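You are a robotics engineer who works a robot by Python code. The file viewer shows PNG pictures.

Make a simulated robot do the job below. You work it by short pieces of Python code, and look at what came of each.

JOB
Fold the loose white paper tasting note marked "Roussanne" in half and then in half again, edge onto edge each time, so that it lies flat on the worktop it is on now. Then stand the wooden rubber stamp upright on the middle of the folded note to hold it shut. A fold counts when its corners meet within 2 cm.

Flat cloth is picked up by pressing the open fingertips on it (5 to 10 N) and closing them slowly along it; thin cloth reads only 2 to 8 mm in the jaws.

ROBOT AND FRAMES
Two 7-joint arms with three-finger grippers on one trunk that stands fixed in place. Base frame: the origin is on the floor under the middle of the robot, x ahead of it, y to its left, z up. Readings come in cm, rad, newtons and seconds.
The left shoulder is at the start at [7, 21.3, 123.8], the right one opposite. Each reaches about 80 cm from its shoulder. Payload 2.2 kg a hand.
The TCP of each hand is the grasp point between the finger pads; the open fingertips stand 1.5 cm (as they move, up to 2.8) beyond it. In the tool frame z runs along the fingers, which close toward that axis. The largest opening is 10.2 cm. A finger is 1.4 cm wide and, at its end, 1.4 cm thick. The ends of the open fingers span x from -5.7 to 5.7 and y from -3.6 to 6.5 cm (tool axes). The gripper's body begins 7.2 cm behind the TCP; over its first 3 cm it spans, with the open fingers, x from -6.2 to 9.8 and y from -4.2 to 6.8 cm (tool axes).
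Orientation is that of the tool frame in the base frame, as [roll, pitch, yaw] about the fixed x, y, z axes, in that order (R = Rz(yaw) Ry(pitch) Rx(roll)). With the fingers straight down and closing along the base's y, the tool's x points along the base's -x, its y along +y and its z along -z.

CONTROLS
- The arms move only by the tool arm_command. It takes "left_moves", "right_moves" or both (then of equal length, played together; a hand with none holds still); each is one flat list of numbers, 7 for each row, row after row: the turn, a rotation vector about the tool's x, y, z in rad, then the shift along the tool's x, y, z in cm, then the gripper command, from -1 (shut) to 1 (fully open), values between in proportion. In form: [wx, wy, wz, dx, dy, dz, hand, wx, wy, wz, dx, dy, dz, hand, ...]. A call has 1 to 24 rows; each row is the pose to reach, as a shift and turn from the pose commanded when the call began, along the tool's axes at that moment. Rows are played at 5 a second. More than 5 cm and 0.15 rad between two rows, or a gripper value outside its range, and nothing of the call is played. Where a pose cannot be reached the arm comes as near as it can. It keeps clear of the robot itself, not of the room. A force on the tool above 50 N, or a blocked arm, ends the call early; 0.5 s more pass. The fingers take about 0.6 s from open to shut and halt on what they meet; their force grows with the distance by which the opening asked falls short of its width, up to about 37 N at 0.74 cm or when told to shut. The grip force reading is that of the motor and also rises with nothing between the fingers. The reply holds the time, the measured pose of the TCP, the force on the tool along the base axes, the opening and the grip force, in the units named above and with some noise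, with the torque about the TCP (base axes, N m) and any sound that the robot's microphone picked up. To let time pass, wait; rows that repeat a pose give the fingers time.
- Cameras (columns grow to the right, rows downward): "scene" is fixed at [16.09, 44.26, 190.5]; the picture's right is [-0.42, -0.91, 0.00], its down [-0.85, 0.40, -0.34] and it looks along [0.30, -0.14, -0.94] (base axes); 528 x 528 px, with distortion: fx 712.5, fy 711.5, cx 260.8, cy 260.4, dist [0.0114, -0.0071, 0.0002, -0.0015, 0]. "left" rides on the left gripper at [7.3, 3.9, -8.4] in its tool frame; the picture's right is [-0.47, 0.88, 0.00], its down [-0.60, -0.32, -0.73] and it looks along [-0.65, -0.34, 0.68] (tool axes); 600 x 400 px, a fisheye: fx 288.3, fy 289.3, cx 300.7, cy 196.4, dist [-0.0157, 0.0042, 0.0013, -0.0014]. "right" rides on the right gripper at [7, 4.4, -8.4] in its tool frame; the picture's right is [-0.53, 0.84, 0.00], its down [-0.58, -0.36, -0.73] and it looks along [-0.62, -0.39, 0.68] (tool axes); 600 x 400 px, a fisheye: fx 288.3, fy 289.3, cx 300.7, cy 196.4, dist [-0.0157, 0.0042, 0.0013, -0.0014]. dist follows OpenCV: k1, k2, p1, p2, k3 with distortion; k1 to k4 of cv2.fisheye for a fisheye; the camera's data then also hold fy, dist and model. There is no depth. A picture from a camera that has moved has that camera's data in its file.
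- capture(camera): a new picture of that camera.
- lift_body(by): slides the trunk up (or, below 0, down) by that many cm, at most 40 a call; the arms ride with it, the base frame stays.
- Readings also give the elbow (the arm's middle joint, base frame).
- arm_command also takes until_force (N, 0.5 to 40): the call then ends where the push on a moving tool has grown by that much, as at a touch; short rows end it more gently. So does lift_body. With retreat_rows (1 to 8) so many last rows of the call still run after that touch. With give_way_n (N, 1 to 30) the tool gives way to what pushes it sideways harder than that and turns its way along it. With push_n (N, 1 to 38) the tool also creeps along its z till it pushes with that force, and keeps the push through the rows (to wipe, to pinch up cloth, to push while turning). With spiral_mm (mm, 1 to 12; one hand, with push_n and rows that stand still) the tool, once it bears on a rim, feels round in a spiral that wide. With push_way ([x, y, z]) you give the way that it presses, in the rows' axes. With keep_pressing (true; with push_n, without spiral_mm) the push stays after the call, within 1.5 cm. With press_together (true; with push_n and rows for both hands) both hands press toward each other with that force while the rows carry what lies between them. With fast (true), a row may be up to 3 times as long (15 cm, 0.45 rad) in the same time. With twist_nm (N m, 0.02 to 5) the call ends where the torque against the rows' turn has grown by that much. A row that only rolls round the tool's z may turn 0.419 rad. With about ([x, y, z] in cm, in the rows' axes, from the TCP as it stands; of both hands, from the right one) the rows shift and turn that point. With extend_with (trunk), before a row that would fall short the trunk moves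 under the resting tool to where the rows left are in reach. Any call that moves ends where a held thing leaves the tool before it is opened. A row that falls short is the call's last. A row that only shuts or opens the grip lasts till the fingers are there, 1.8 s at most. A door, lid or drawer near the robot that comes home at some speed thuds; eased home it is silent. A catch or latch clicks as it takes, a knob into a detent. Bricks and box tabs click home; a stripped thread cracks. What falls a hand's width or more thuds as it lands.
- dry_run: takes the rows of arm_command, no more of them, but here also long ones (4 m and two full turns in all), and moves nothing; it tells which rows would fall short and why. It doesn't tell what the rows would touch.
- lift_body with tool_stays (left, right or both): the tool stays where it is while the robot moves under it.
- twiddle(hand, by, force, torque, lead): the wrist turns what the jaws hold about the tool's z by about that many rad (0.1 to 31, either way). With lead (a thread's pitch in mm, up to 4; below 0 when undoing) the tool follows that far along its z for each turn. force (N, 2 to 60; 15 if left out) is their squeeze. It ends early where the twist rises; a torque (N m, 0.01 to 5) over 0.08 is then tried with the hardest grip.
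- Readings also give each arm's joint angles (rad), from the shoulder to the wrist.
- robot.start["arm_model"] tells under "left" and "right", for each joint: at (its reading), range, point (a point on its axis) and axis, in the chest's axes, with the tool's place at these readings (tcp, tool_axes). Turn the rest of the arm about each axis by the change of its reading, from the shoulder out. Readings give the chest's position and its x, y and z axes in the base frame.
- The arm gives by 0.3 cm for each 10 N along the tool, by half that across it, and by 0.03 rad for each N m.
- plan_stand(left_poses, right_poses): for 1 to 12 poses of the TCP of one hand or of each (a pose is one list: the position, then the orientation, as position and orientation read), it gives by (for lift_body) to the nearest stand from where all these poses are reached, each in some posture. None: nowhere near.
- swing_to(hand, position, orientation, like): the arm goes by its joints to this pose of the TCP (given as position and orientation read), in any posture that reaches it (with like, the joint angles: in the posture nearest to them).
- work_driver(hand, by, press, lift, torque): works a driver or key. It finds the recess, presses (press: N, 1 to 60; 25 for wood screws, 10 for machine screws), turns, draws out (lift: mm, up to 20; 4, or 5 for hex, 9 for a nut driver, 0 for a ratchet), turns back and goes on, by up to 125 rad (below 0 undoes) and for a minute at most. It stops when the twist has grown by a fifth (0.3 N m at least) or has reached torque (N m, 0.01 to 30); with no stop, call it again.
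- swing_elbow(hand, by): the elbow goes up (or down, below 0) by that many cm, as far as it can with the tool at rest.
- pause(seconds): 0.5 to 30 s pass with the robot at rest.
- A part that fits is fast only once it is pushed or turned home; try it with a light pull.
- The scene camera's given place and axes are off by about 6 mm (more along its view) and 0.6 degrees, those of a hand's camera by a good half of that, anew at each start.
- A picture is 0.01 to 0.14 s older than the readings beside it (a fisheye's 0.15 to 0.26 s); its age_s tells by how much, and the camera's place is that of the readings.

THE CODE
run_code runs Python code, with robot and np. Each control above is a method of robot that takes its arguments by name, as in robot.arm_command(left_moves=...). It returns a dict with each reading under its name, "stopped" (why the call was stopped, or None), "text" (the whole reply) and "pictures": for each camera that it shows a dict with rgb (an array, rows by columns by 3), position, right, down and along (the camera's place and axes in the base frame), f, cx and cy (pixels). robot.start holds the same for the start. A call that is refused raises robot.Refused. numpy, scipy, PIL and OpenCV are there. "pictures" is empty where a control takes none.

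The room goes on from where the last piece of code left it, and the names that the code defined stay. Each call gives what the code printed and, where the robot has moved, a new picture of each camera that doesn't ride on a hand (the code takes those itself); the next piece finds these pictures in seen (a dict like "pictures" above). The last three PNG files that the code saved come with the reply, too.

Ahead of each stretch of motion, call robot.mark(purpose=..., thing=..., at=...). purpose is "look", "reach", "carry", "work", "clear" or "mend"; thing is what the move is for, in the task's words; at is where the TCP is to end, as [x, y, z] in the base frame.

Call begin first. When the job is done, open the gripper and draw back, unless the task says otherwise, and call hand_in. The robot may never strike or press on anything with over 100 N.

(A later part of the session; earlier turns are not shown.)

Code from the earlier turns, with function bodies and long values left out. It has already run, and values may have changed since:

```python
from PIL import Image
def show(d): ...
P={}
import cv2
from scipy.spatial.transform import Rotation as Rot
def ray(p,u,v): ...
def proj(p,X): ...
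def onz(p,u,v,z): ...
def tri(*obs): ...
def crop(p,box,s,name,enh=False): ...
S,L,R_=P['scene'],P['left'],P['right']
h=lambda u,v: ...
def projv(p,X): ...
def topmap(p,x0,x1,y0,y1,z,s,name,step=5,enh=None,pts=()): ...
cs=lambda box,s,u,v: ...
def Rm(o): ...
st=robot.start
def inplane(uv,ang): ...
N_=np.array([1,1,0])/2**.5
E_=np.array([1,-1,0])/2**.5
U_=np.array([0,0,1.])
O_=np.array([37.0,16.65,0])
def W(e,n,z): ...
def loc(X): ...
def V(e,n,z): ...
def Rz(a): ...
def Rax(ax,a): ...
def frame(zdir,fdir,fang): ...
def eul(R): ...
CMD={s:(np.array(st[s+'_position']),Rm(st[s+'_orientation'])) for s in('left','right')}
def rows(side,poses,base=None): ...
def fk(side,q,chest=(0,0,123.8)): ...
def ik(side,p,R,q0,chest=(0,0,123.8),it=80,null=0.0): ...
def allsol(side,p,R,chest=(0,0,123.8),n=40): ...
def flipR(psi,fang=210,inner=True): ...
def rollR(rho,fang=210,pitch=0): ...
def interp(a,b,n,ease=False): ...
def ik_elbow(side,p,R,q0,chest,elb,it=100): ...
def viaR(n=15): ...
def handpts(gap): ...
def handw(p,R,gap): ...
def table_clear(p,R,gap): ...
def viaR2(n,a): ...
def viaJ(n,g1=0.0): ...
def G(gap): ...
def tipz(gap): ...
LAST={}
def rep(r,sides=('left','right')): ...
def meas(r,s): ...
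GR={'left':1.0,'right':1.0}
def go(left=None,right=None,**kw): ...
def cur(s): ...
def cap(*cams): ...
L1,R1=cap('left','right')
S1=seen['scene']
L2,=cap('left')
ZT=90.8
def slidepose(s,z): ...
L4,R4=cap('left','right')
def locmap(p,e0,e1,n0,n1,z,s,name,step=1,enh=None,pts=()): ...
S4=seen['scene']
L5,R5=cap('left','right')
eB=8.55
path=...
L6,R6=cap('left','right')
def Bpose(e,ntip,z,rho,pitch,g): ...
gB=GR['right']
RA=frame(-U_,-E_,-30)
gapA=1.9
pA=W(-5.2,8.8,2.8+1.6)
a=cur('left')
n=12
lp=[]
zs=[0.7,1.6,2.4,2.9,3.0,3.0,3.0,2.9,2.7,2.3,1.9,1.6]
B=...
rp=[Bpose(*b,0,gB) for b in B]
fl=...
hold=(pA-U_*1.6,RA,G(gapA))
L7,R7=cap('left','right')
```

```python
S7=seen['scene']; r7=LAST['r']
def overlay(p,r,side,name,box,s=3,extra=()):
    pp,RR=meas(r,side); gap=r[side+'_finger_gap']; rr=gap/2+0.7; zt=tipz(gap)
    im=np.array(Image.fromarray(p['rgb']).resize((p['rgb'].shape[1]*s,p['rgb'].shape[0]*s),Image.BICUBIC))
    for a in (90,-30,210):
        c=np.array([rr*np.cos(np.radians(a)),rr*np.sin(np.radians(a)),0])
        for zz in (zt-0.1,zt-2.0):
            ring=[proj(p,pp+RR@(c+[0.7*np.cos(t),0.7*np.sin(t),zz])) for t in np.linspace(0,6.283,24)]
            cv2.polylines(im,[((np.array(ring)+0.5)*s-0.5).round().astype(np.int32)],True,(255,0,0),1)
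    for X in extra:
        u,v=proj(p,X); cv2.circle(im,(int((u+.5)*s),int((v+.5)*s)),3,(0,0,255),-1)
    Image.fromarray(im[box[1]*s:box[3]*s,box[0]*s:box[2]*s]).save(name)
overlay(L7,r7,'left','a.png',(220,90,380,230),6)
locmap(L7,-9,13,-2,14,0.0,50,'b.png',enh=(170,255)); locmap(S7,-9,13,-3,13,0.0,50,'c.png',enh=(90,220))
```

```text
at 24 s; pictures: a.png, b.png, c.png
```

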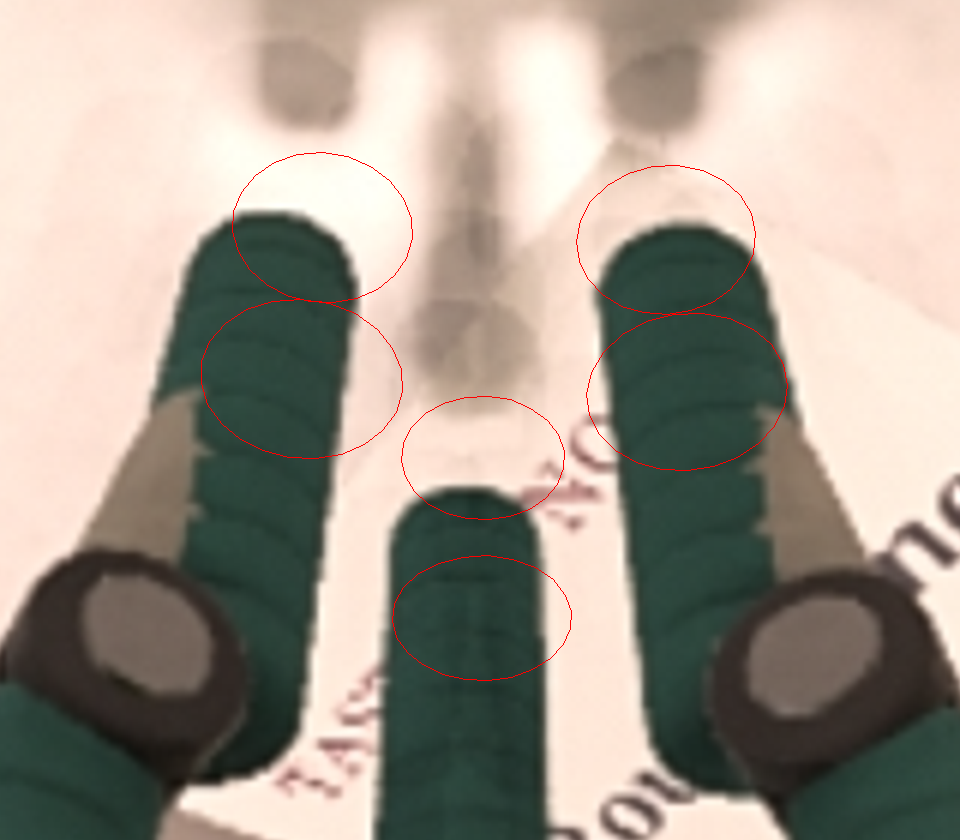

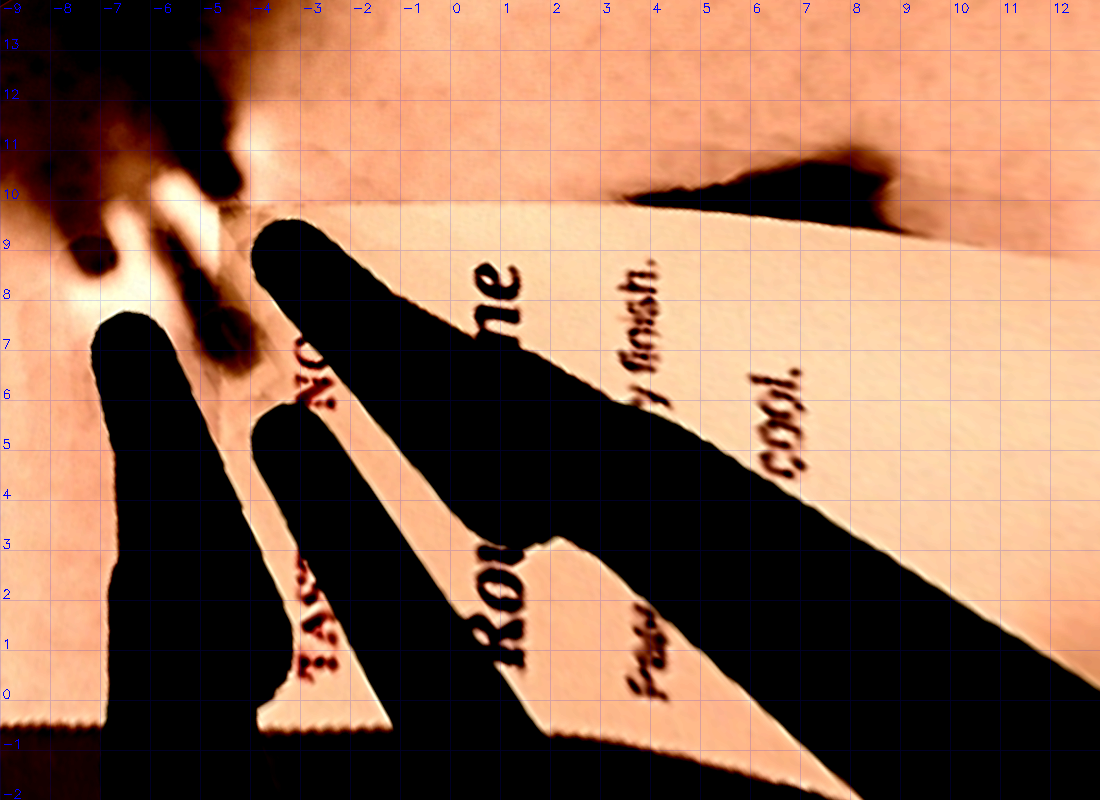

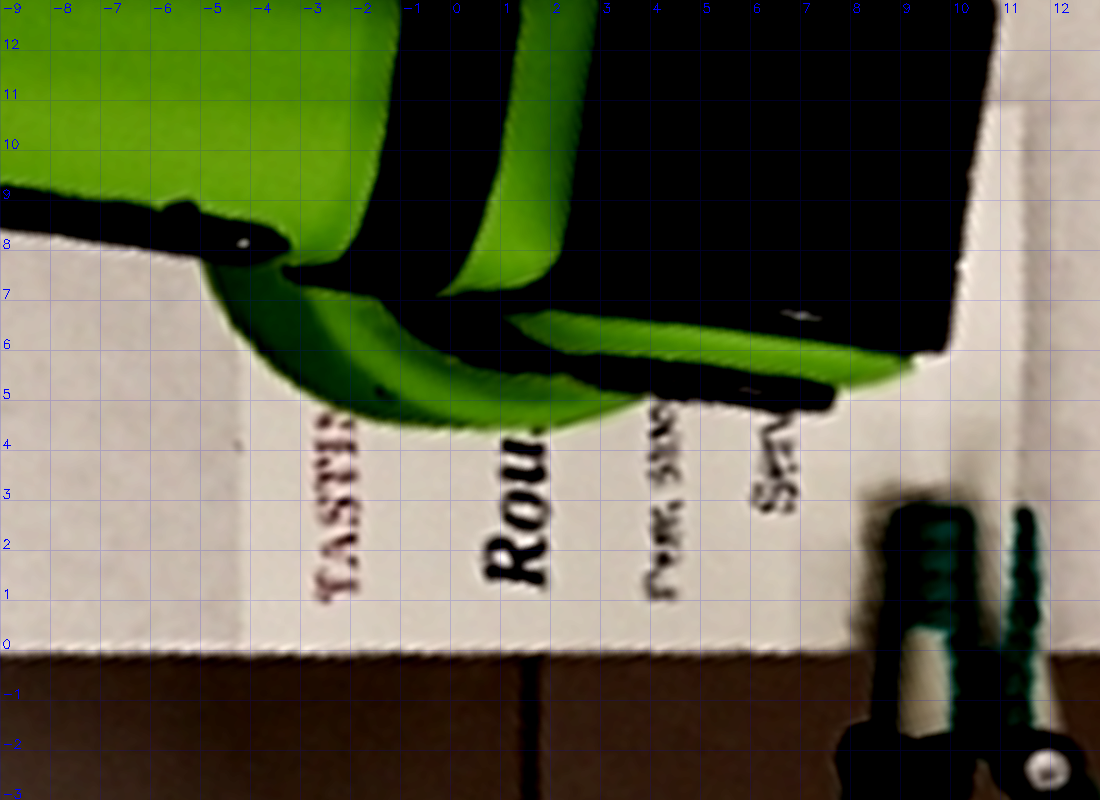

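```python
from scipy.optimize import least_squares
def adj(p,x):
    "x: rotation (cam axes, rad) and shift (cam axes, cm)"
    B=np.c_[p['right'],p['down'],p['along']]; u_,_,vt=np.linalg.svd(B); B=u_@vt; B2=B@Rot.from_rotvec(x[:3]).as_matrix()
    q=dict(p); q['right'],q['down'],q['along']=B2.T; q['position']=np.array(p['position'])+B@x[3:6]; return q
NOM={'left':([7.3,3.9,-8.4]),'right':([7,4.4,-8.4])}
def toolcam(p,pp,RR):
    q=dict(p); q['position']=RR.T@(np.array(p['position'])-pp)
    for k in('right','down','along'): q[k]=RR.T@np.array(p[k])
    return q
TC={'left':toolcam(L,np.array(st['left_position']),Rm(st['left_orientation'])),'right':toolcam(R_,np.array(st['right_position']),Rm(st['right_orientation']))}
print(TC['left']['position'],TC['right']['position'],toolcam(L7,*meas(r7,'left'))['position'],toolcam(R7,*meas(r7,'right'))['position'])
def fmid(p,u,v):
    a=p['rgb'].astype(float); m=(a[v,:,1]-a[v,:,0])/(a[v,:,1]+a[v,:,0]+10)
    l=u
    while m[l]>0.08: l-=1
    rr=u
    while m[rr]>0.08: rr+=1
    g=a[v,:,0]
    def sub(i,d):
        lo=g[i-3*d]; hi=g[i+2*d]; seg=np.array([g[i+k*d] for k in range(-2,2)]); f=np.clip((seg-lo)/(hi-lo),0,1); return i+d*(1.5-f.sum())
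    return sub(l,-1),sub(rr,1)
FO=[]
for side,p,gap,lst in [('left',L,10.01,[(-30,175,127),(-30,168,140),(90,423,135),(90,429,147),(210,295,248),(210,295,275),(210,295,300)]),
                       ('left',L2,3.93,[(-30,247,132),(-30,245,144),(90,354,135),(90,355,146),(210,297,198),(210,297,225),(210,296,252)]),
                       ('left',L7,1.68,[(-30,264,140),(-30,262,152),(90,334,141),(90,335,153),(210,297,184),(210,297,203)]),
                       ('right',R_,9.95,[(-30,167,127),(-30,160,140),(90,428,118),(210,304,248),(210,304,275)]),
                       ('right',R1,9.95,[(-30,164,135),(210,304,250),(210,304,285)]),
                       ('right',R5,3.55,[(-30,247,132),(-30,245,143),(210,302,192),(210,302,225),(210,302,250),(90,351,128),(90,353,138)])]:
    for a,u,v in lst:
        l,rr=fmid(p,u,v); FO.append((side,gap,a,l,rr,v))
print([(f[0][0],f[2],round(f[3],1),round(f[4],1),f[5]) for f in FO])
cL=lambda u,v:cs((330,40),6,u,v); cS=lambda u,v:cs((40,270),6,u,v)
PO={'TL':[('s',S,cS(523,905)),('l',L,cL(563,90))],
'TR':[('s',S,cS(143,668)),('l',L,cL(900,373)),('l',L1,h(869,93)),('l',L2,h(899,126))],
'BR':[('s',S,cS(506,139)),('l',L,cL(472,820))],
'BL':[('s',S1,(186,327.5)),('l',L,cL(118,645)),('l',L1,h(297,312)),('l',L2,h(271,354))],
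'pen':[('s',S,h(594,710)),('l',L,h(443,261)),('l',L7,h(301,199))],
'knob':[('s',S,cs((180,130),10,367,222)),('l',L,h(636,567)),('r',R_,h(1092,298)),('l',L4,h(920,677))],
'c5':[('s',S4,(415,236)),('l',L5,h(272,354)),('r',R5,h(573,287))],
'c6':[('s',S4,(387,327)),('r',R5,h(1036,294))]}
EO=[('l',L4,h(338,460)),('l',L4,h(320,510)),('l',L4,cs((120,150),9,565,432)),('l',L7,h(100,283)),('l',L7,h(270,359)),('l',L7,h(400,409)),('l',L7,h(900,577)),('r',R5,h(576,221)),('r',R5,h(989,235)),('r',R6,h(400,299)),('r',R_,h(690,90))]
g=L['rgb'].astype(float).mean(2)
for v in (20,60,100,230):
    d=np.diff(g[v,160:182]); EO.append(('l',L,(160+np.argmax(d)+0.5,v)))
g=S['rgb'].astype(float).mean(2)
for v in (30,130,250,350,450):
    u0=int(467-(467-296)*v/528); d=-np.diff(g[v,u0-8:u0+9]); EO.append(('s',S,(u0-8+np.argmax(d)+0.5,v)))
names=list(PO); X0=np.array([tri(*[(p,*uv) for c,p,uv in PO[k]])[0] for k in names])
def res(x,show=False):
    cal={'l':x[0:6],'r':x[6:12],'s':x[12:18]}; r0,fr,zt,n0,sl=x[18:23]; X=x[23:].reshape(-1,3); out=[]
    out+=list(x[0:3]/0.006)+list(x[3:6]/0.25)+list(x[6:9]/0.006)+list(x[9:12]/0.25)+list(x[12:15]/0.01)+list(x[15:18]/0.6)+[sl/0.005]
    for side,gap,a,l,rr,v in FO:
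        q=adj(TC[side],cal[side[0]]); c=(gap/2+r0)*np.array([np.cos(np.radians(a)),np.sin(np.radians(a)),0]); ds=[]
        for u in(l,rr):
            o,d=ray(q,u,v); nn=np.cross(d,[0,0,1.]); nn/=np.linalg.norm(nn); ds.append((c-o)@nn)
        out+=[(ds[0]+ds[1])/2/0.05,(abs(ds[0]-ds[1])/2-fr)/0.05]
    for k,Xk in zip(names,X):
        for c,p,uv in PO[k]:
            e=(proj(adj(p,cal[c]),Xk)-uv); out+=list(e/(1.5 if k=='knob' else 1.0))
            if show: print(k,c,e)
        if k in('TL','TR','BR','BL'): out.append((Xk[2]-zt-0.05)/0.05)
        if k in('c5','c6'): out.append((Xk[2]-zt-0.05)/0.15)
    for c,p,uv in EO:
        q=adj(p,cal[c]); o,d=ray(q,*uv); lo=loc(o); dl=np.array([d@E_,d@N_,d[2]]); ax=np.array([1,sl,0]); nn=np.cross(dl,ax); nn/=np.linalg.norm(nn)
        dist=(np.array([0,n0,zt-ZT])-lo)@nn; out.append(dist/(0.15 if c!='s' else 0.15))
        if show: print('edge',c,round(dist,2))
    return np.array(out)
x0=np.r_[np.zeros(18),0.7,0.7,ZT,0,0,X0.ravel()]
sol=least_squares(res,x0,loss='soft_l1',x_scale='jac'); x=sol.x; res(x,True)
print(np.degrees(x[0:3]),x[3:6],'\n',np.degrees(x[6:9]),x[9:12],'\n',np.degrees(x[12:15]),x[15:18],'\n',x[18:23])
XX=dict(zip(names,x[23:].reshape(-1,3)))
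for k in names: print(k,loc(XX[k]))
print([np.linalg.norm(XX[a]-XX[b]).round(2) for a,b in[('TL','TR'),('BL','BR'),('TL','BL'),('TR','BR'),('c5','c6')]])
```

```text
[ 7.39  3.76 -8.46] [ 6.93  4.57 -8.39] [ 7.26  3.79 -8.54] [ 6.85  4.51 -8.43]
[('l', -30, np.float64(155.3), np.float64(193.6), 127), ('l', -30, np.float64(148.9), np.float64(186.5), 140), ('l', 90, np.float64(406.2), np.float64(442.9), 135), ('l', 90, np.float64(412.0), np.float64(449.5), 147), ('l', 210, np.float64(283.7), np.float64(306.2), 248), ('l', 210, np.float64(282.7), np.float64(306.4), 275), ('l', 210, np.float64(281.7), np.float64(306.9), 300), ('l', -30, np.float64(231.6), np.float64(262.1), 132), ('l', -30, np.float64(227.3), np.float64(259.5), 144), ('l', 90, np.float64(336.4), np.float64(366.6), 135), ('l', 90, np.float64(338.7), np.float64(370.5), 146), ('l', 210, np.float64(284.1), np.float64(308.9), 198), ('l', 210, np.float64(283.0), np.float64(309.4), 225), ('l', 210, np.float64(281.9), np.float64(310.3), 252), ('l', -30, np.float64(249.2), np.float64(279.0), 140), ('l', -30, np.float64(246.1), np.float64(276.9), 152), ('l', 90, np.float64(319.3), np.float64(347.8), 141), ('l', 90, np.float64(320.7), np.float64(351.4), 153), ('l', 210, np.float64(284.4), np.float64(309.7), 184), ('l', 210, np.float64(283.7), np.float64(310.4), 203), ('r', -30, np.float64(149.4), np.float64(188.4), 127), ('r', -30, np.float64(141.7), np.float64(181.1), 140), ('r', 90, np.float64(407.6), np.float64(448.0), 118), ('r', 210, np.float64(292.3), np.float64(315.6), 248), ('r', 210, np.float64(291.8), np.float64(316.2), 275), ('r', -30, np.float64(143.9), np.float64(183.8), 135), ('r', 210, np.float64(292.3), np.float64(315.5), 250), ('r', 210, np.float64(291.8), np.float64(316.6), 285), ('r', -30, np.float64(232.0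), np.float64(263.7), 132), ('r', -30, np.float64(227.9), np.float64(261.1), 143), ('r', 210, np.float64(288.4), np.float64(314.4), 192), ('r', 210, np.float64(287.3), np.float64(316.2), 225), ('r', 210, np.float64(287.1), np.float64(316.8), 250), ('r', 90, np.float64(332.6), np.float64(364.6), 128), ('r', 90, np.float64(334.9), np.float64(368.0), 138)]
TL s [-0.21 -0.5 ]
TL l [-0.14 -0.45]
TR s [0.11 0.21]
TR l [ 0.06 -0.05]
TR l [ 0.94 -2.01]
TR l [-0.82  1.79]
BR s [0.09 0.09]
BR l [0.1  0.14]
BL s [0.   0.82]
BL l [-0.67  0.38]
BL l [ 0.28 -1.08]
BL l [0.06 1.18]
pen s [ 0.15 -0.44]
pen l [-2.16  0.27]
pen l [-0.14 -0.56]
knob s [-0.55  0.82]
knob l [ 0.59 -0.44]
knob r [-1.04 -0.18]
knob l [-0.23  1.33]
c5 s [-0.17  0.12]
c5 l [ 0.25 -0.11]
c5 r [-0.13  0.31]
c6 s [-0.54 -0.86]
c6 r [0.3  0.27]
edge l -0.14
edge l -0.18
edge l -0.05
edge l -0.11
edge l -0.1
edge l 0.0
edge l 0.09
edge r -0.02
edge r -0.02
edge r 0.15
edge r 0.14
edge l 0.03
edge l 0.04
edge l 0.08
edge l 0.02
edge s 0.02
edge s 0.07
edge s 0.05
edge s -0.04
edge s 0.01
[-0.05 -0.19  0.03] [ 0.26 -0.33 -0.72] 
 [ 0.01 -0.28  0.01] [-0.04  0.12 -0.36] 
 [-0.27  0.04  0.08] [-0.15  0.12  0.54] 
 [ 0.89  0.69 90.8  -0.08 -0.  ]
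TL [-29.6   26.08   0.05]
TR [-27.71  36.42   0.05]
BR [-13.1   33.7    0.05]
BL [-14.93  23.28   0.05]
pen [-13.2    7.18   0.61]
knob [ 9.76 27.92  6.27]
c5 [ 9.86 -3.51  0.02]
c6 [-4.84 -3.5   0.  ]
[np.float64(10.51), np.float64(10.58), np.float64(14.93), np.float64(14.86), np.float64(14.7)]
at 24 s; pictures: none, as the robot has not moved
```

```python
CAL={'left':x[0:6].copy(),'right':x[6:12].copy(),'scene':x[12:18].copy()}
def cap(*cams):
    out=[]
    for c in cams:
        p=adj(robot.capture(camera=c)['pictures'][c],CAL[c]); P[c]=p; out.append(p)
        im=Image.fromarray(p['rgb']); im.resize((im.width*2,im.height*2),Image.LANCZOS).save(f'{c}.png')
    return out
def sc(): return adj(seen['scene'],CAL['scene'])
L7c=adj(L7,CAL['left']); S7c=adj(S7,CAL['scene'])
rr=1.68/2+0.85; pp,RR=meas(r7,'left')
tips=[loc(pp+RR@np.array([rr*np.cos(np.radians(a)),rr*np.sin(np.radians(a)),0])) for a in(90,-30,210)]; print(tips)
overlay(L7c,r7,'left','a.png',(220,90,380,230),6)
locmap(L7c,-9,5,-2,14,0.05,60,'b.png',enh=(200,255),pts=tips); locmap(S7c,-9,13,-3,13,0.05,50,'c.png',enh=(90,220))
```

```text
[array([-4.33, 10.17,  4.3 ]), array([-6.87,  8.71,  4.29]), array([-4.33,  7.25,  4.31])]
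at 24 s; pictures: a.png, b.png, c.png
```

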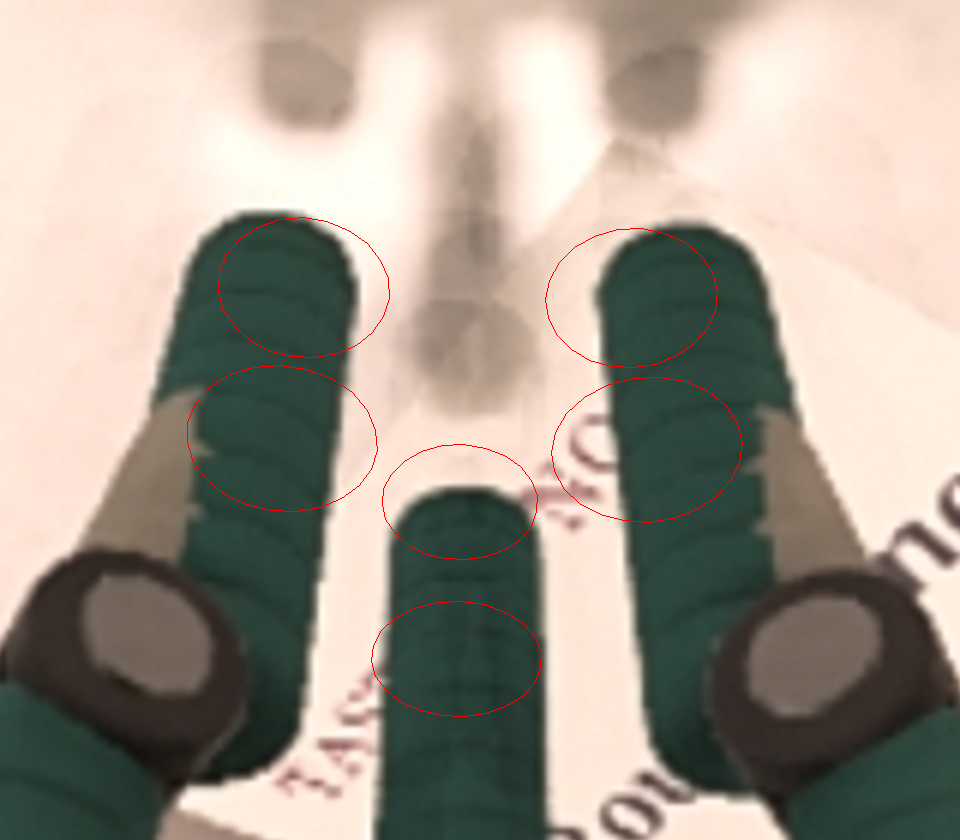

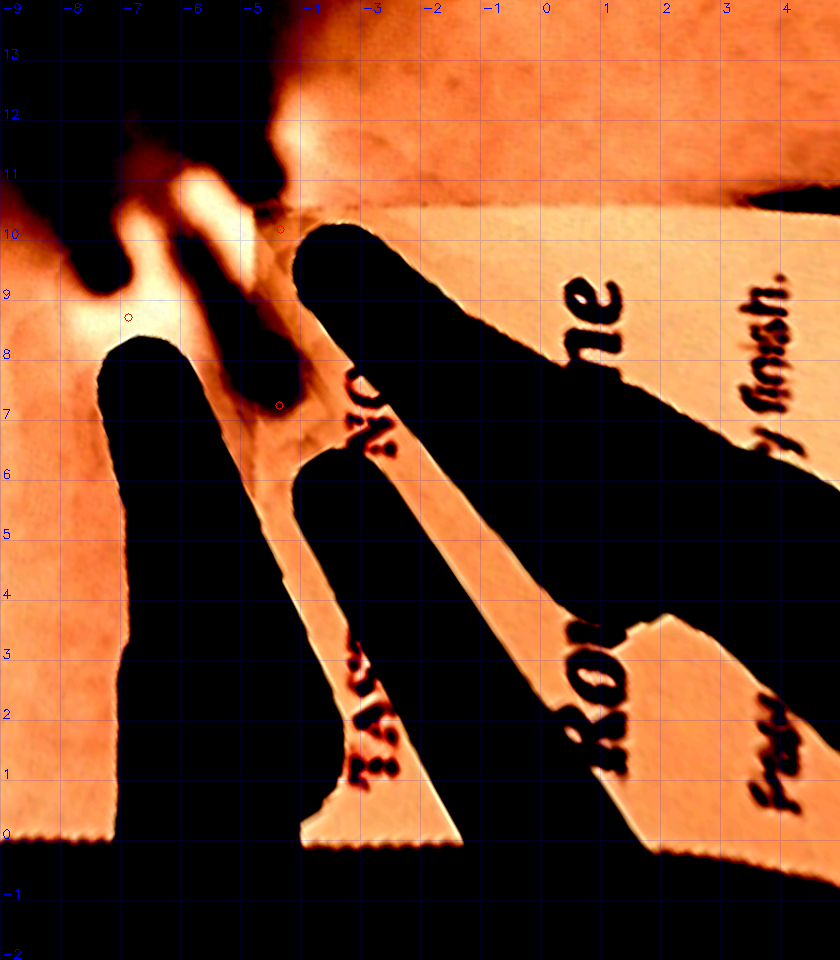

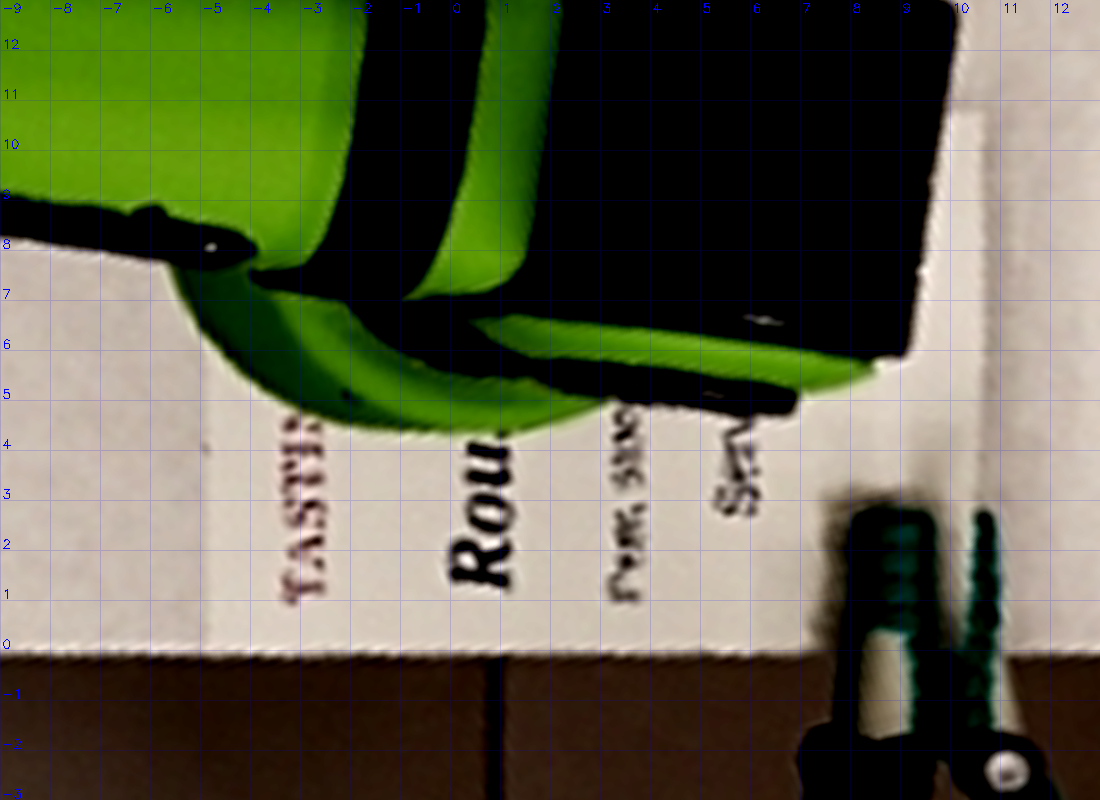

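```python
g=GR['left']
robot.mark(purpose='work',thing='tasting note',at=list(map(float,W(-5.2,8.6,3.0))))
r=go(left=[(W(-5.2,8.7,3.7),RA,g),(W(-5.2,8.62,3.3),RA,g),(W(-5.2,8.6,3.15),RA,g)])
p=CMD['left'][0]
r=go(left=[(p,RA,g)]*3,push_n=4,keep_pressing=True)
print(r['text'].split('\n')[-1])
CMD['left']=(np.r_[p[:2],CMD['left'][0][2]],RA)
eF=-4.8
K=np.array([[15,13.25,2.0],[45,12.3,3.3],[90,9.8,5.1],[130,6.9,5.5],[160,4.4,4.4],[176,2.6,2.9],[180,1.6,1.6]])
from scipy.interpolate import PchipInterpolator as PC
fK=PC(K[:,0],K[:,1:])
def flipB(th,g=gB):
    xx,zz=fK(th); return Bpose(eF+xx,3.05,zz,th+30,6*(th-15)/165,g)
ths=np.linspace(15,135,17)[1:]; ths[0]=19
ths=np.r_[19,np.linspace(26,132,14),136]
path=[flipB(t) for t in ths]
robot.mark(purpose='work',thing='tasting note',at=list(map(float,flipB(180)[0])))
r=go(right=path); rep(r,['left'])
L8,R8=cap('left','right')
```

```text
t 24.7 stopped None
left loc [-5.25  8.59  3.  ] F [-0.8, 0.2, 2.4] M [-0.03, -0.03, 0.0] gap 1.68 gf 0.1 q [0.951, 1.108, -1.143, 2.1, 1.274, -1.583, -0.379] elb [-33.14  10.03  24.93]
t 25.4 stopped None
left loc [-5.25  8.58  2.99] F [-0.2, 0.4, 4.4] M [-0.02, -0.01, 0.01] gap 1.68 gf 0.0 q [0.949, 1.108, -1.143, 2.1, 1.274, -1.58, -0.379] elb [-33.45   9.93  25.04]
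chest axes: [[1.0, 0.0, 0.0004], [0.0, 1.0, 0.0001], [-0.0004, -0.0001, 1.0]]
t 29.3 stopped None
right loc [1.6  0.37 5.72] F [0.1, 0.2, 0.0] M [0.03, 0.0, 0.0] gap 0.07 gf 36.0 q [1.243, 0.037, -2.264, 1.934, -0.641, -1.377, -1.375] elb [ 24.97 -27.34  21.5 ]
t 29.3 stopped None
left loc [-5.25  8.56  2.99] F [0.2, -0.3, 3.9] M [-0.04, 0.0, -0.02] gap 1.68 gf 0.0 q [0.949, 1.108, -1.141, 2.1, 1.274, -1.581, -0.379] elb [-33.45   9.93  25.04]
at 29 s; pictures: scene, left.png, right.png
```

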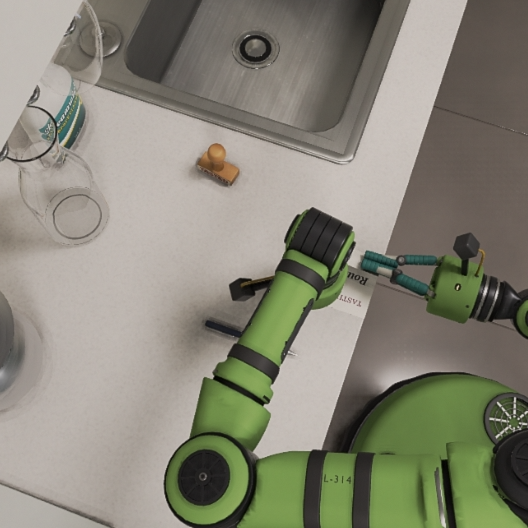

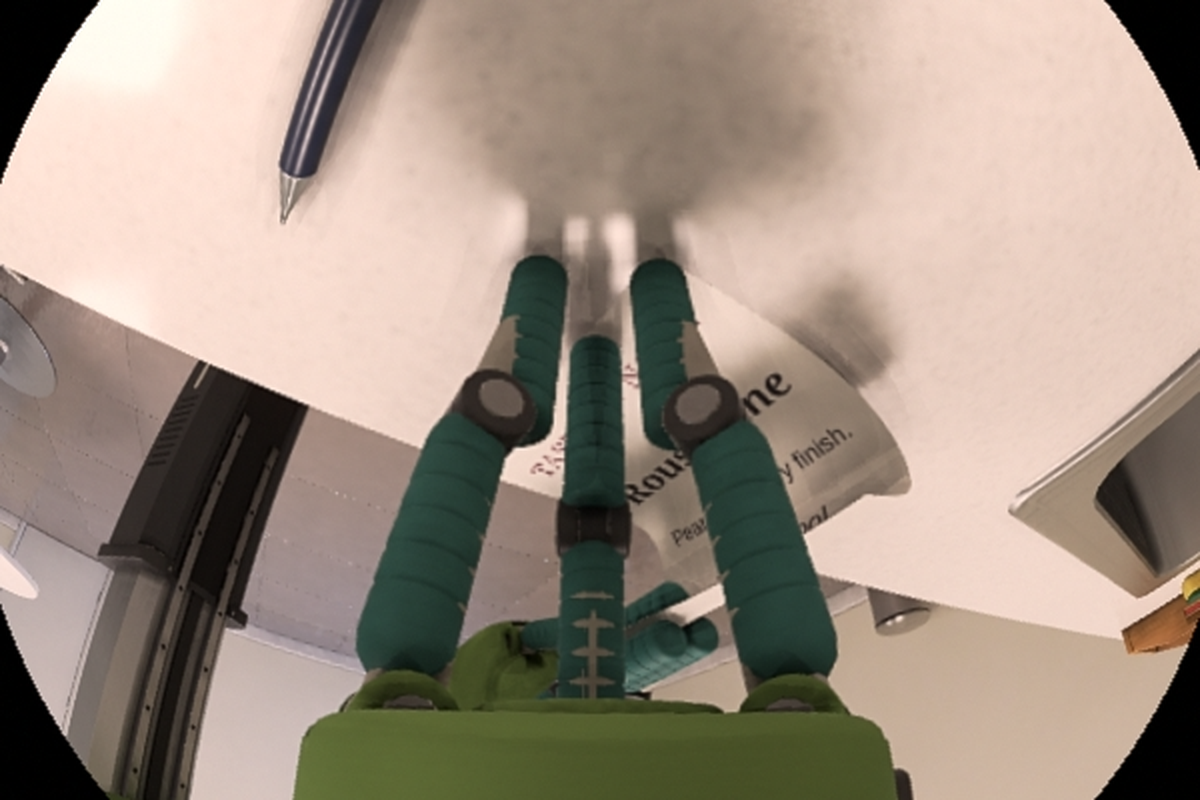

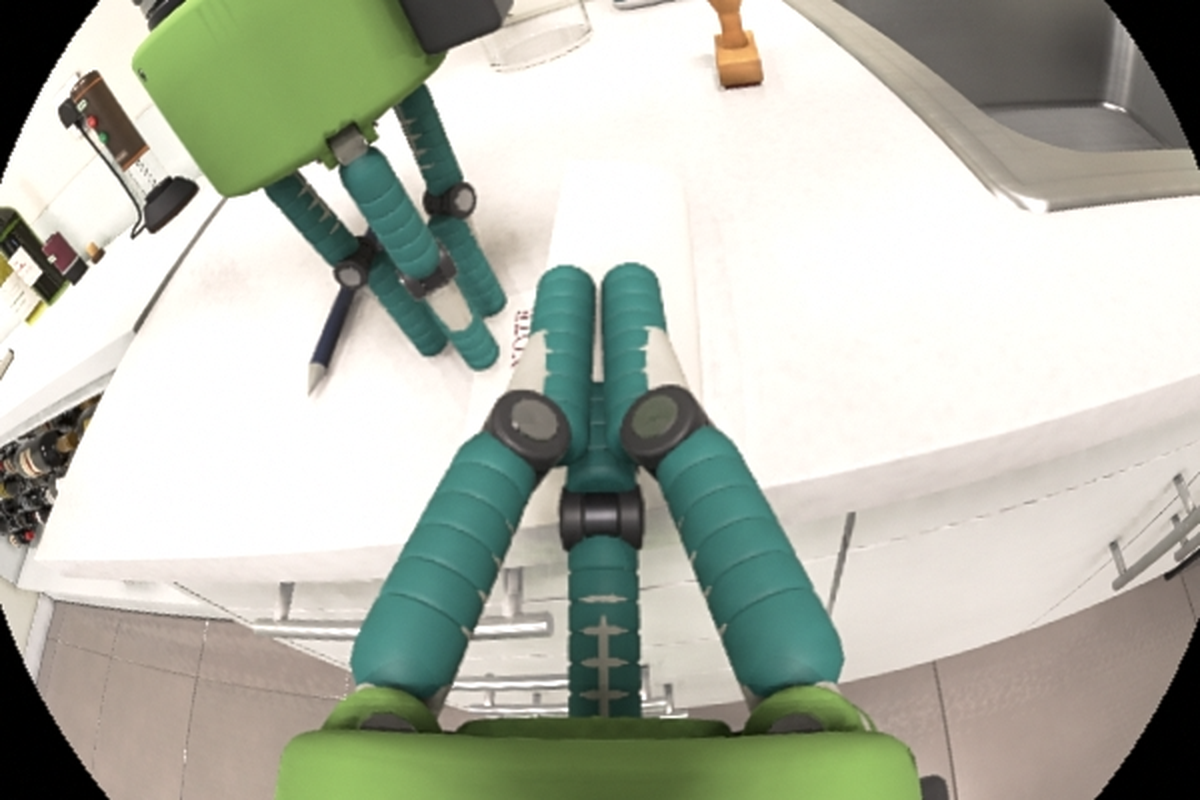

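```python
def sidemap(p,e0,e1,z0,z1,n,s,name,enh=None,pts=(),step=1):
    es=e0+np.arange(int((e1-e0)*s))/s; zs=z1-np.arange(int((z1-z0)*s))/s
    Eg,Zg=np.meshgrid(es,zs); Wd=O_+Eg[...,None]*E_+n*N_+(ZT+Zg[...,None])*U_
    u,v=projv(p,Wd); im=cv2.remap(p['rgb'],u.astype(np.float32),v.astype(np.float32),cv2.INTER_CUBIC)
    if enh: im=np.clip((im.astype(float)-enh[0])/(enh[1]-enh[0])*255,0,255).astype(np.uint8)
    im=np.ascontiguousarray(im); ov=im.copy()
    for x_ in np.arange(np.ceil(e0),e1,step): cv2.line(ov,(int((x_-e0)*s),0),(int((x_-e0)*s),im.shape[0]),(0,0,255),1); cv2.putText(im,f'{x_:g}',(int((x_-e0)*s)+2,12),0,0.42,(0,0,255),1)
    for y in np.arange(np.ceil(z0),z1,step): cv2.line(ov,(0,int((z1-y)*s)),(im.shape[1],int((z1-y)*s)),(0,0,255),1); cv2.putText(im,f'{y:g}',(2,int((z1-y)*s)-2),0,0.42,(0,0,255),1)
    im=cv2.addWeighted(im,0.85,ov,0.15,0)
    for q in pts: cv2.circle(im,(int((q[0]-e0)*s),int((z1-q[1])*s)),4,(255,0,0),1)
    Image.fromarray(im).save(name)
def crop2(p,box,s,name,lo,hi):
    a=np.clip((p['rgb'][box[1]:box[3],box[0]:box[2]].astype(float)-lo)/(hi-lo)*255,0,255).astype(np.uint8)
    im=Image.fromarray(a); im.resize((im.width*s,im.height*s),Image.BICUBIC).save(name)
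sidemap(L8,-6,8,-1,9,10.55,70,'a.png',enh=(60,255))
crop2(R8,(200,60,400,280),5,'b.png',205,255); crop(L8,(290,180,470,360),6,'c.png')
```

```text
at 29 s; pictures: a.png, b.png, c.png
```

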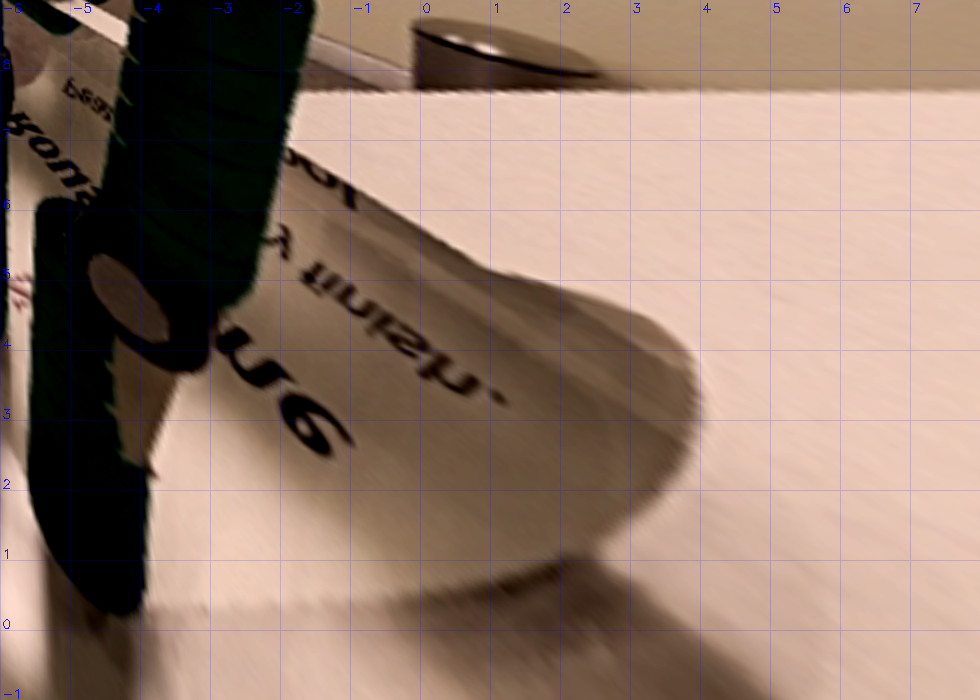

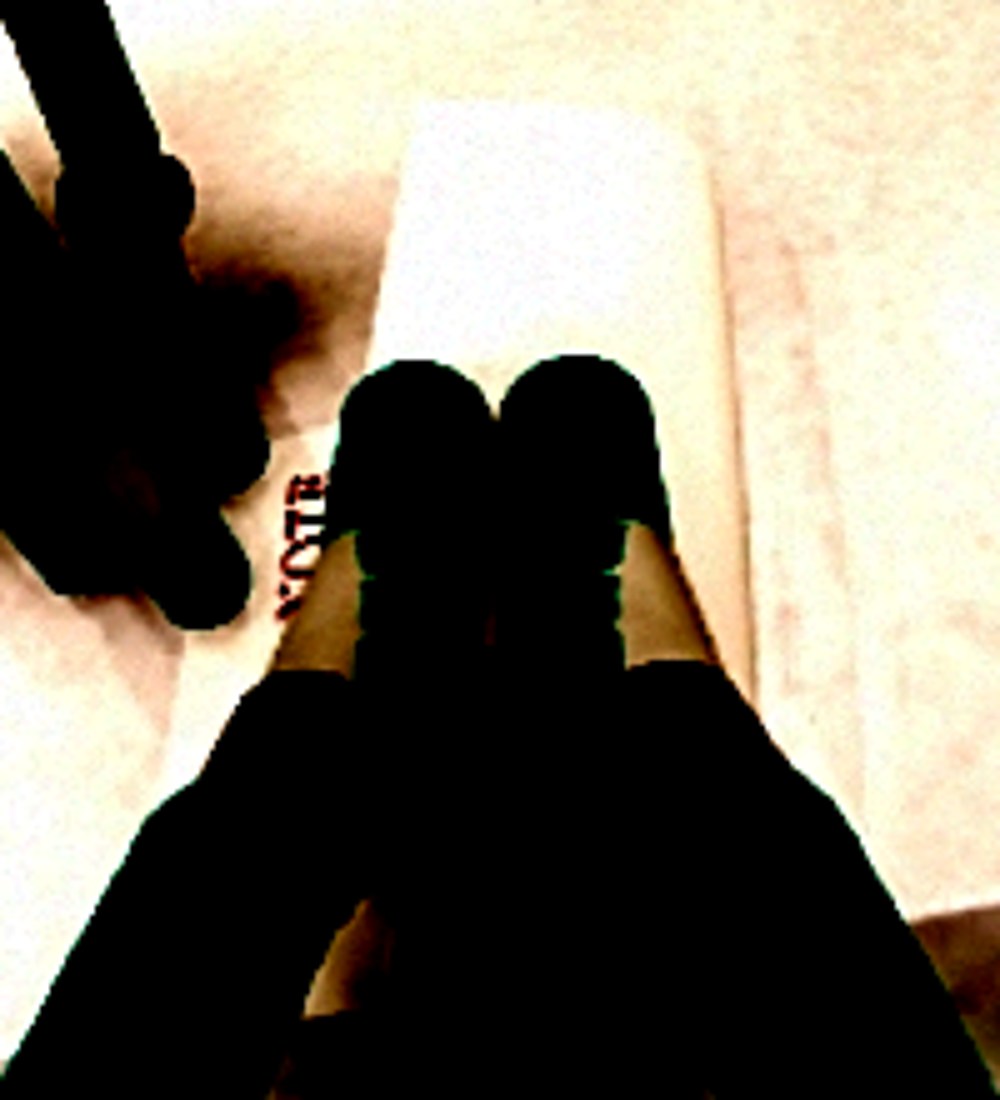

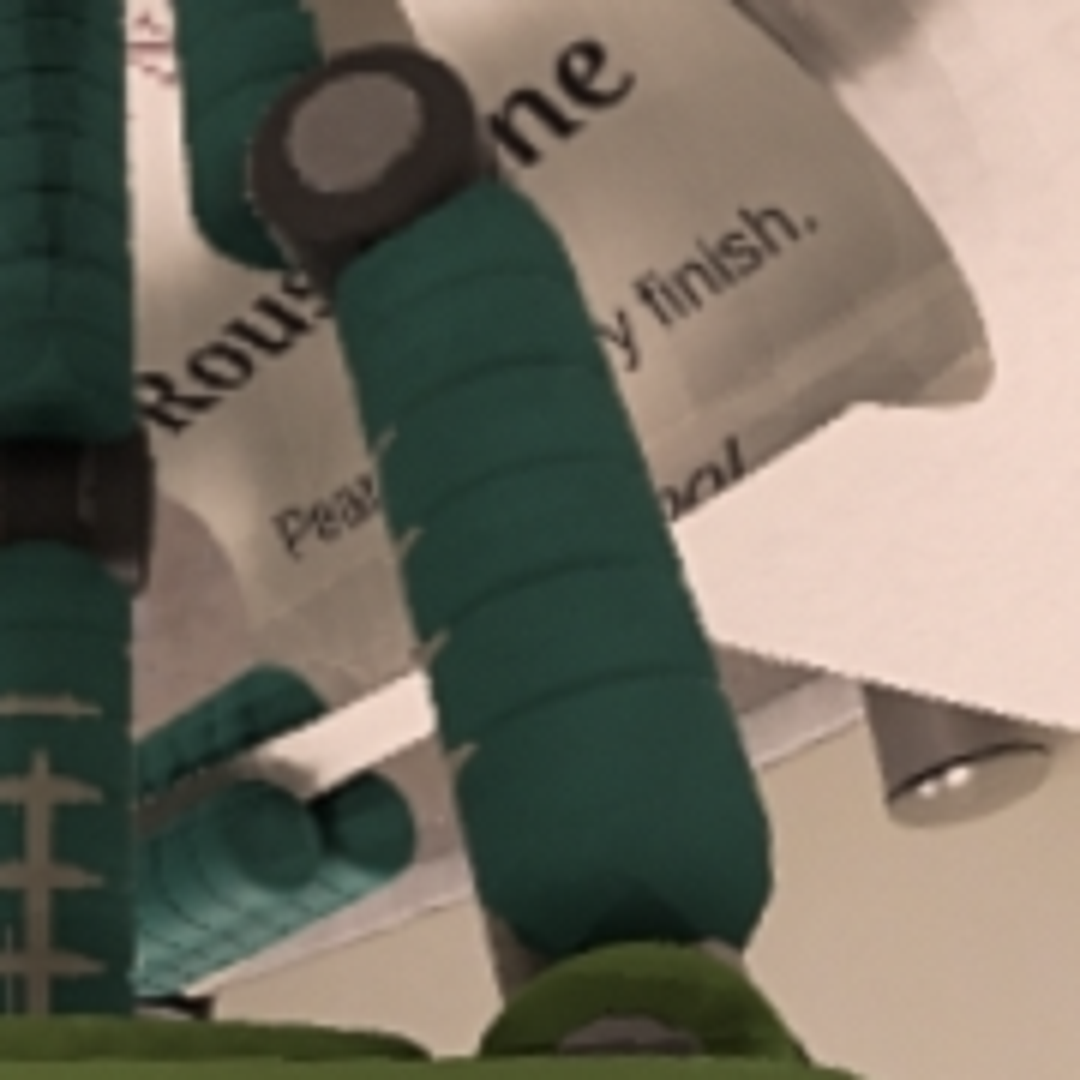

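```python
B=[(6.0,5.35,169),(5.2,4.95,173),(4.3,4.35,177),(3.5,3.7,179),(2.9,3.05,178),(2.62,2.55,176),(2.55,2.25,175)]
path=[Bpose(eF+xx,3.05,zz,rho,min(6,4.6+0.3*i),gB) for i,(xx,zz,rho) in enumerate(B)]
r=go(right=path)
path=[Bpose(eF+2.55,3.05,zz,175,6,gB) for zz in np.arange(2.12,1.2,-0.1)]
r=go(right=path,until_force=2.5); rep(r,['left'])
L9,R9=cap('left','right'); r9=r
sidemap(L9,-6,8,-1,7,10.55,70,'a.png',enh=(60,255))
```

```text
t 31.2 stopped None
right loc [-2.4   0.34  2.42] F [0.4, 0.6, 0.3] M [0.01, -0.01, 0.03] gap 0.07 gf 35.3 q [1.107, -0.047, -2.253, 1.824, -0.651, -1.384, -1.585] elb [ 21.21 -26.95  18.06]
t 33.2 stopped stopped in row 7 (right hand): the force on the tool changed by as much as was asked; the commanded pose now lies on the row's line, as far along as the tool got
right loc [-2.26  0.39  1.99] F [0.2, 0.3, 0.2] M [0.03, -0.02, 0.0] gap 0.07 gf 35.4 q [1.094, -0.049, -2.257, 1.805, -0.665, -1.381, -1.576] elb [ 20.88 -27.26  17.69]
t 33.2 stopped stopped in row 7 (right hand): the force on the tool changed by as much as was asked; the commanded pose now lies on the row's line, as far along as the tool got
left loc [-5.25  8.56  2.99] F [0.7, 0.9, 4.6] M [-0.05, 0.0, -0.03] gap 1.68 gf 0.1 q [0.948, 1.108, -1.14, 2.1, 1.274, -1.581, -0.38] elb [-33.08   9.91  24.74]
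at 33 s; pictures: scene, left.png, right.png, a.png
```

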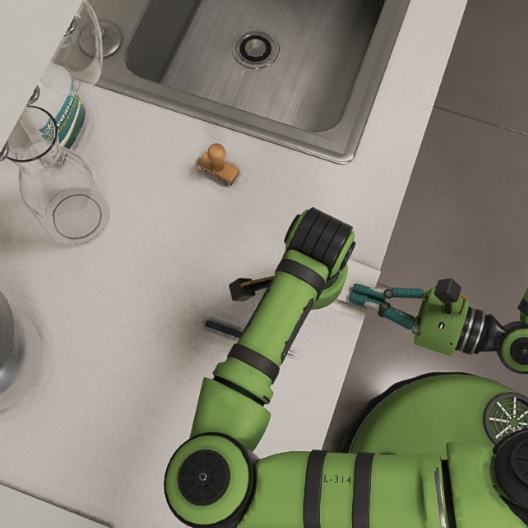

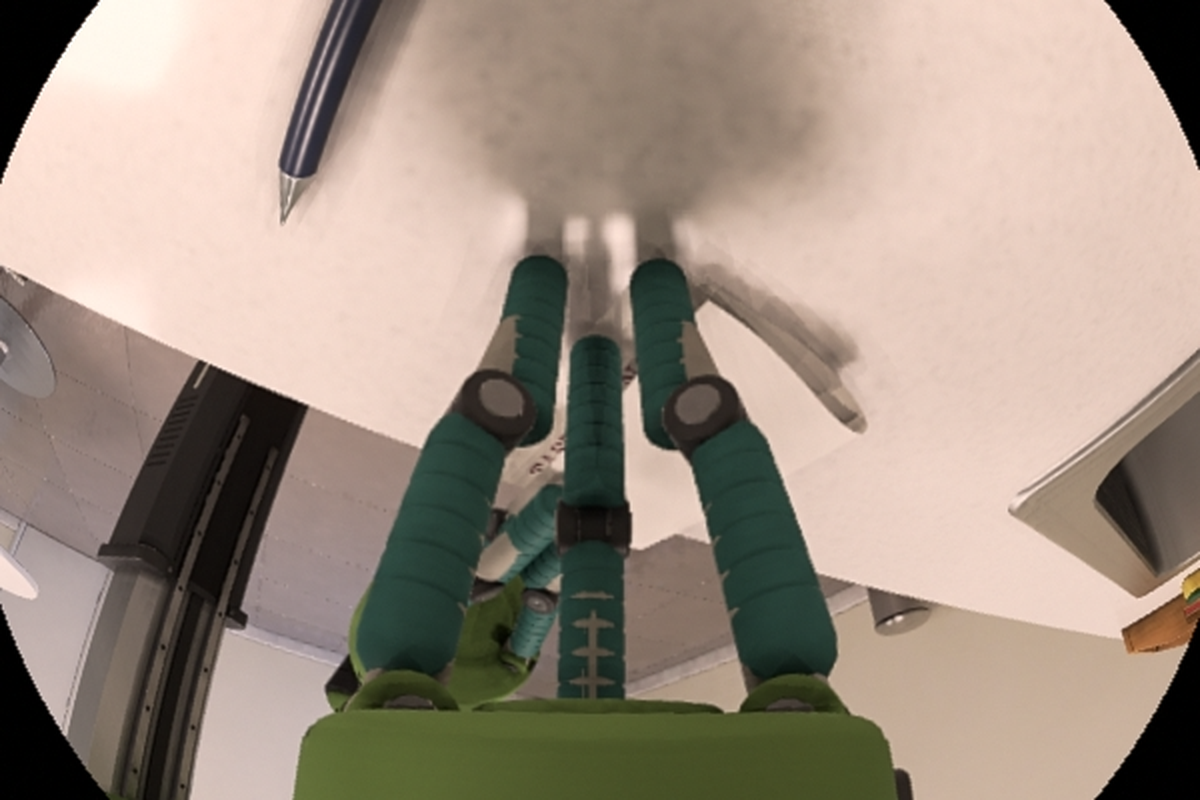

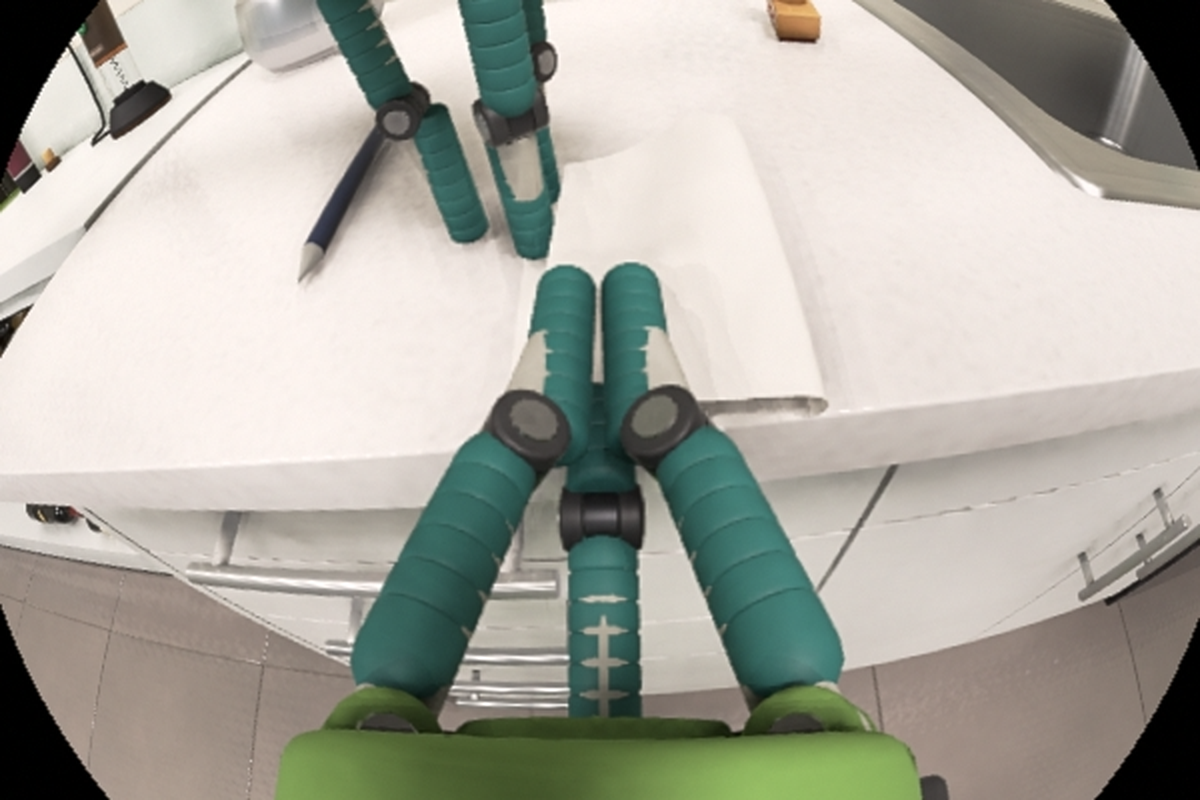

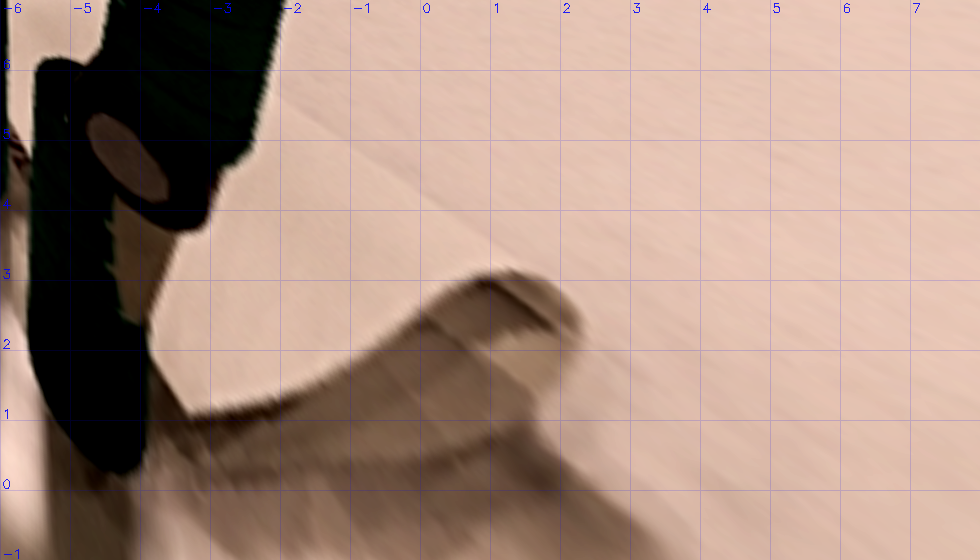

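```python
crop2(R9,(230,40,430,230),5,'b.png',150,250)
sidemap(R9,-6,5,-1,5,0.0,90,'a.png',enh=(100,250))
locmap(sc(),-9,8,-3,13,0.3,55,'c.png',enh=(90,220))
```

```text
at 33 s; pictures: b.png, a.png, c.png
```

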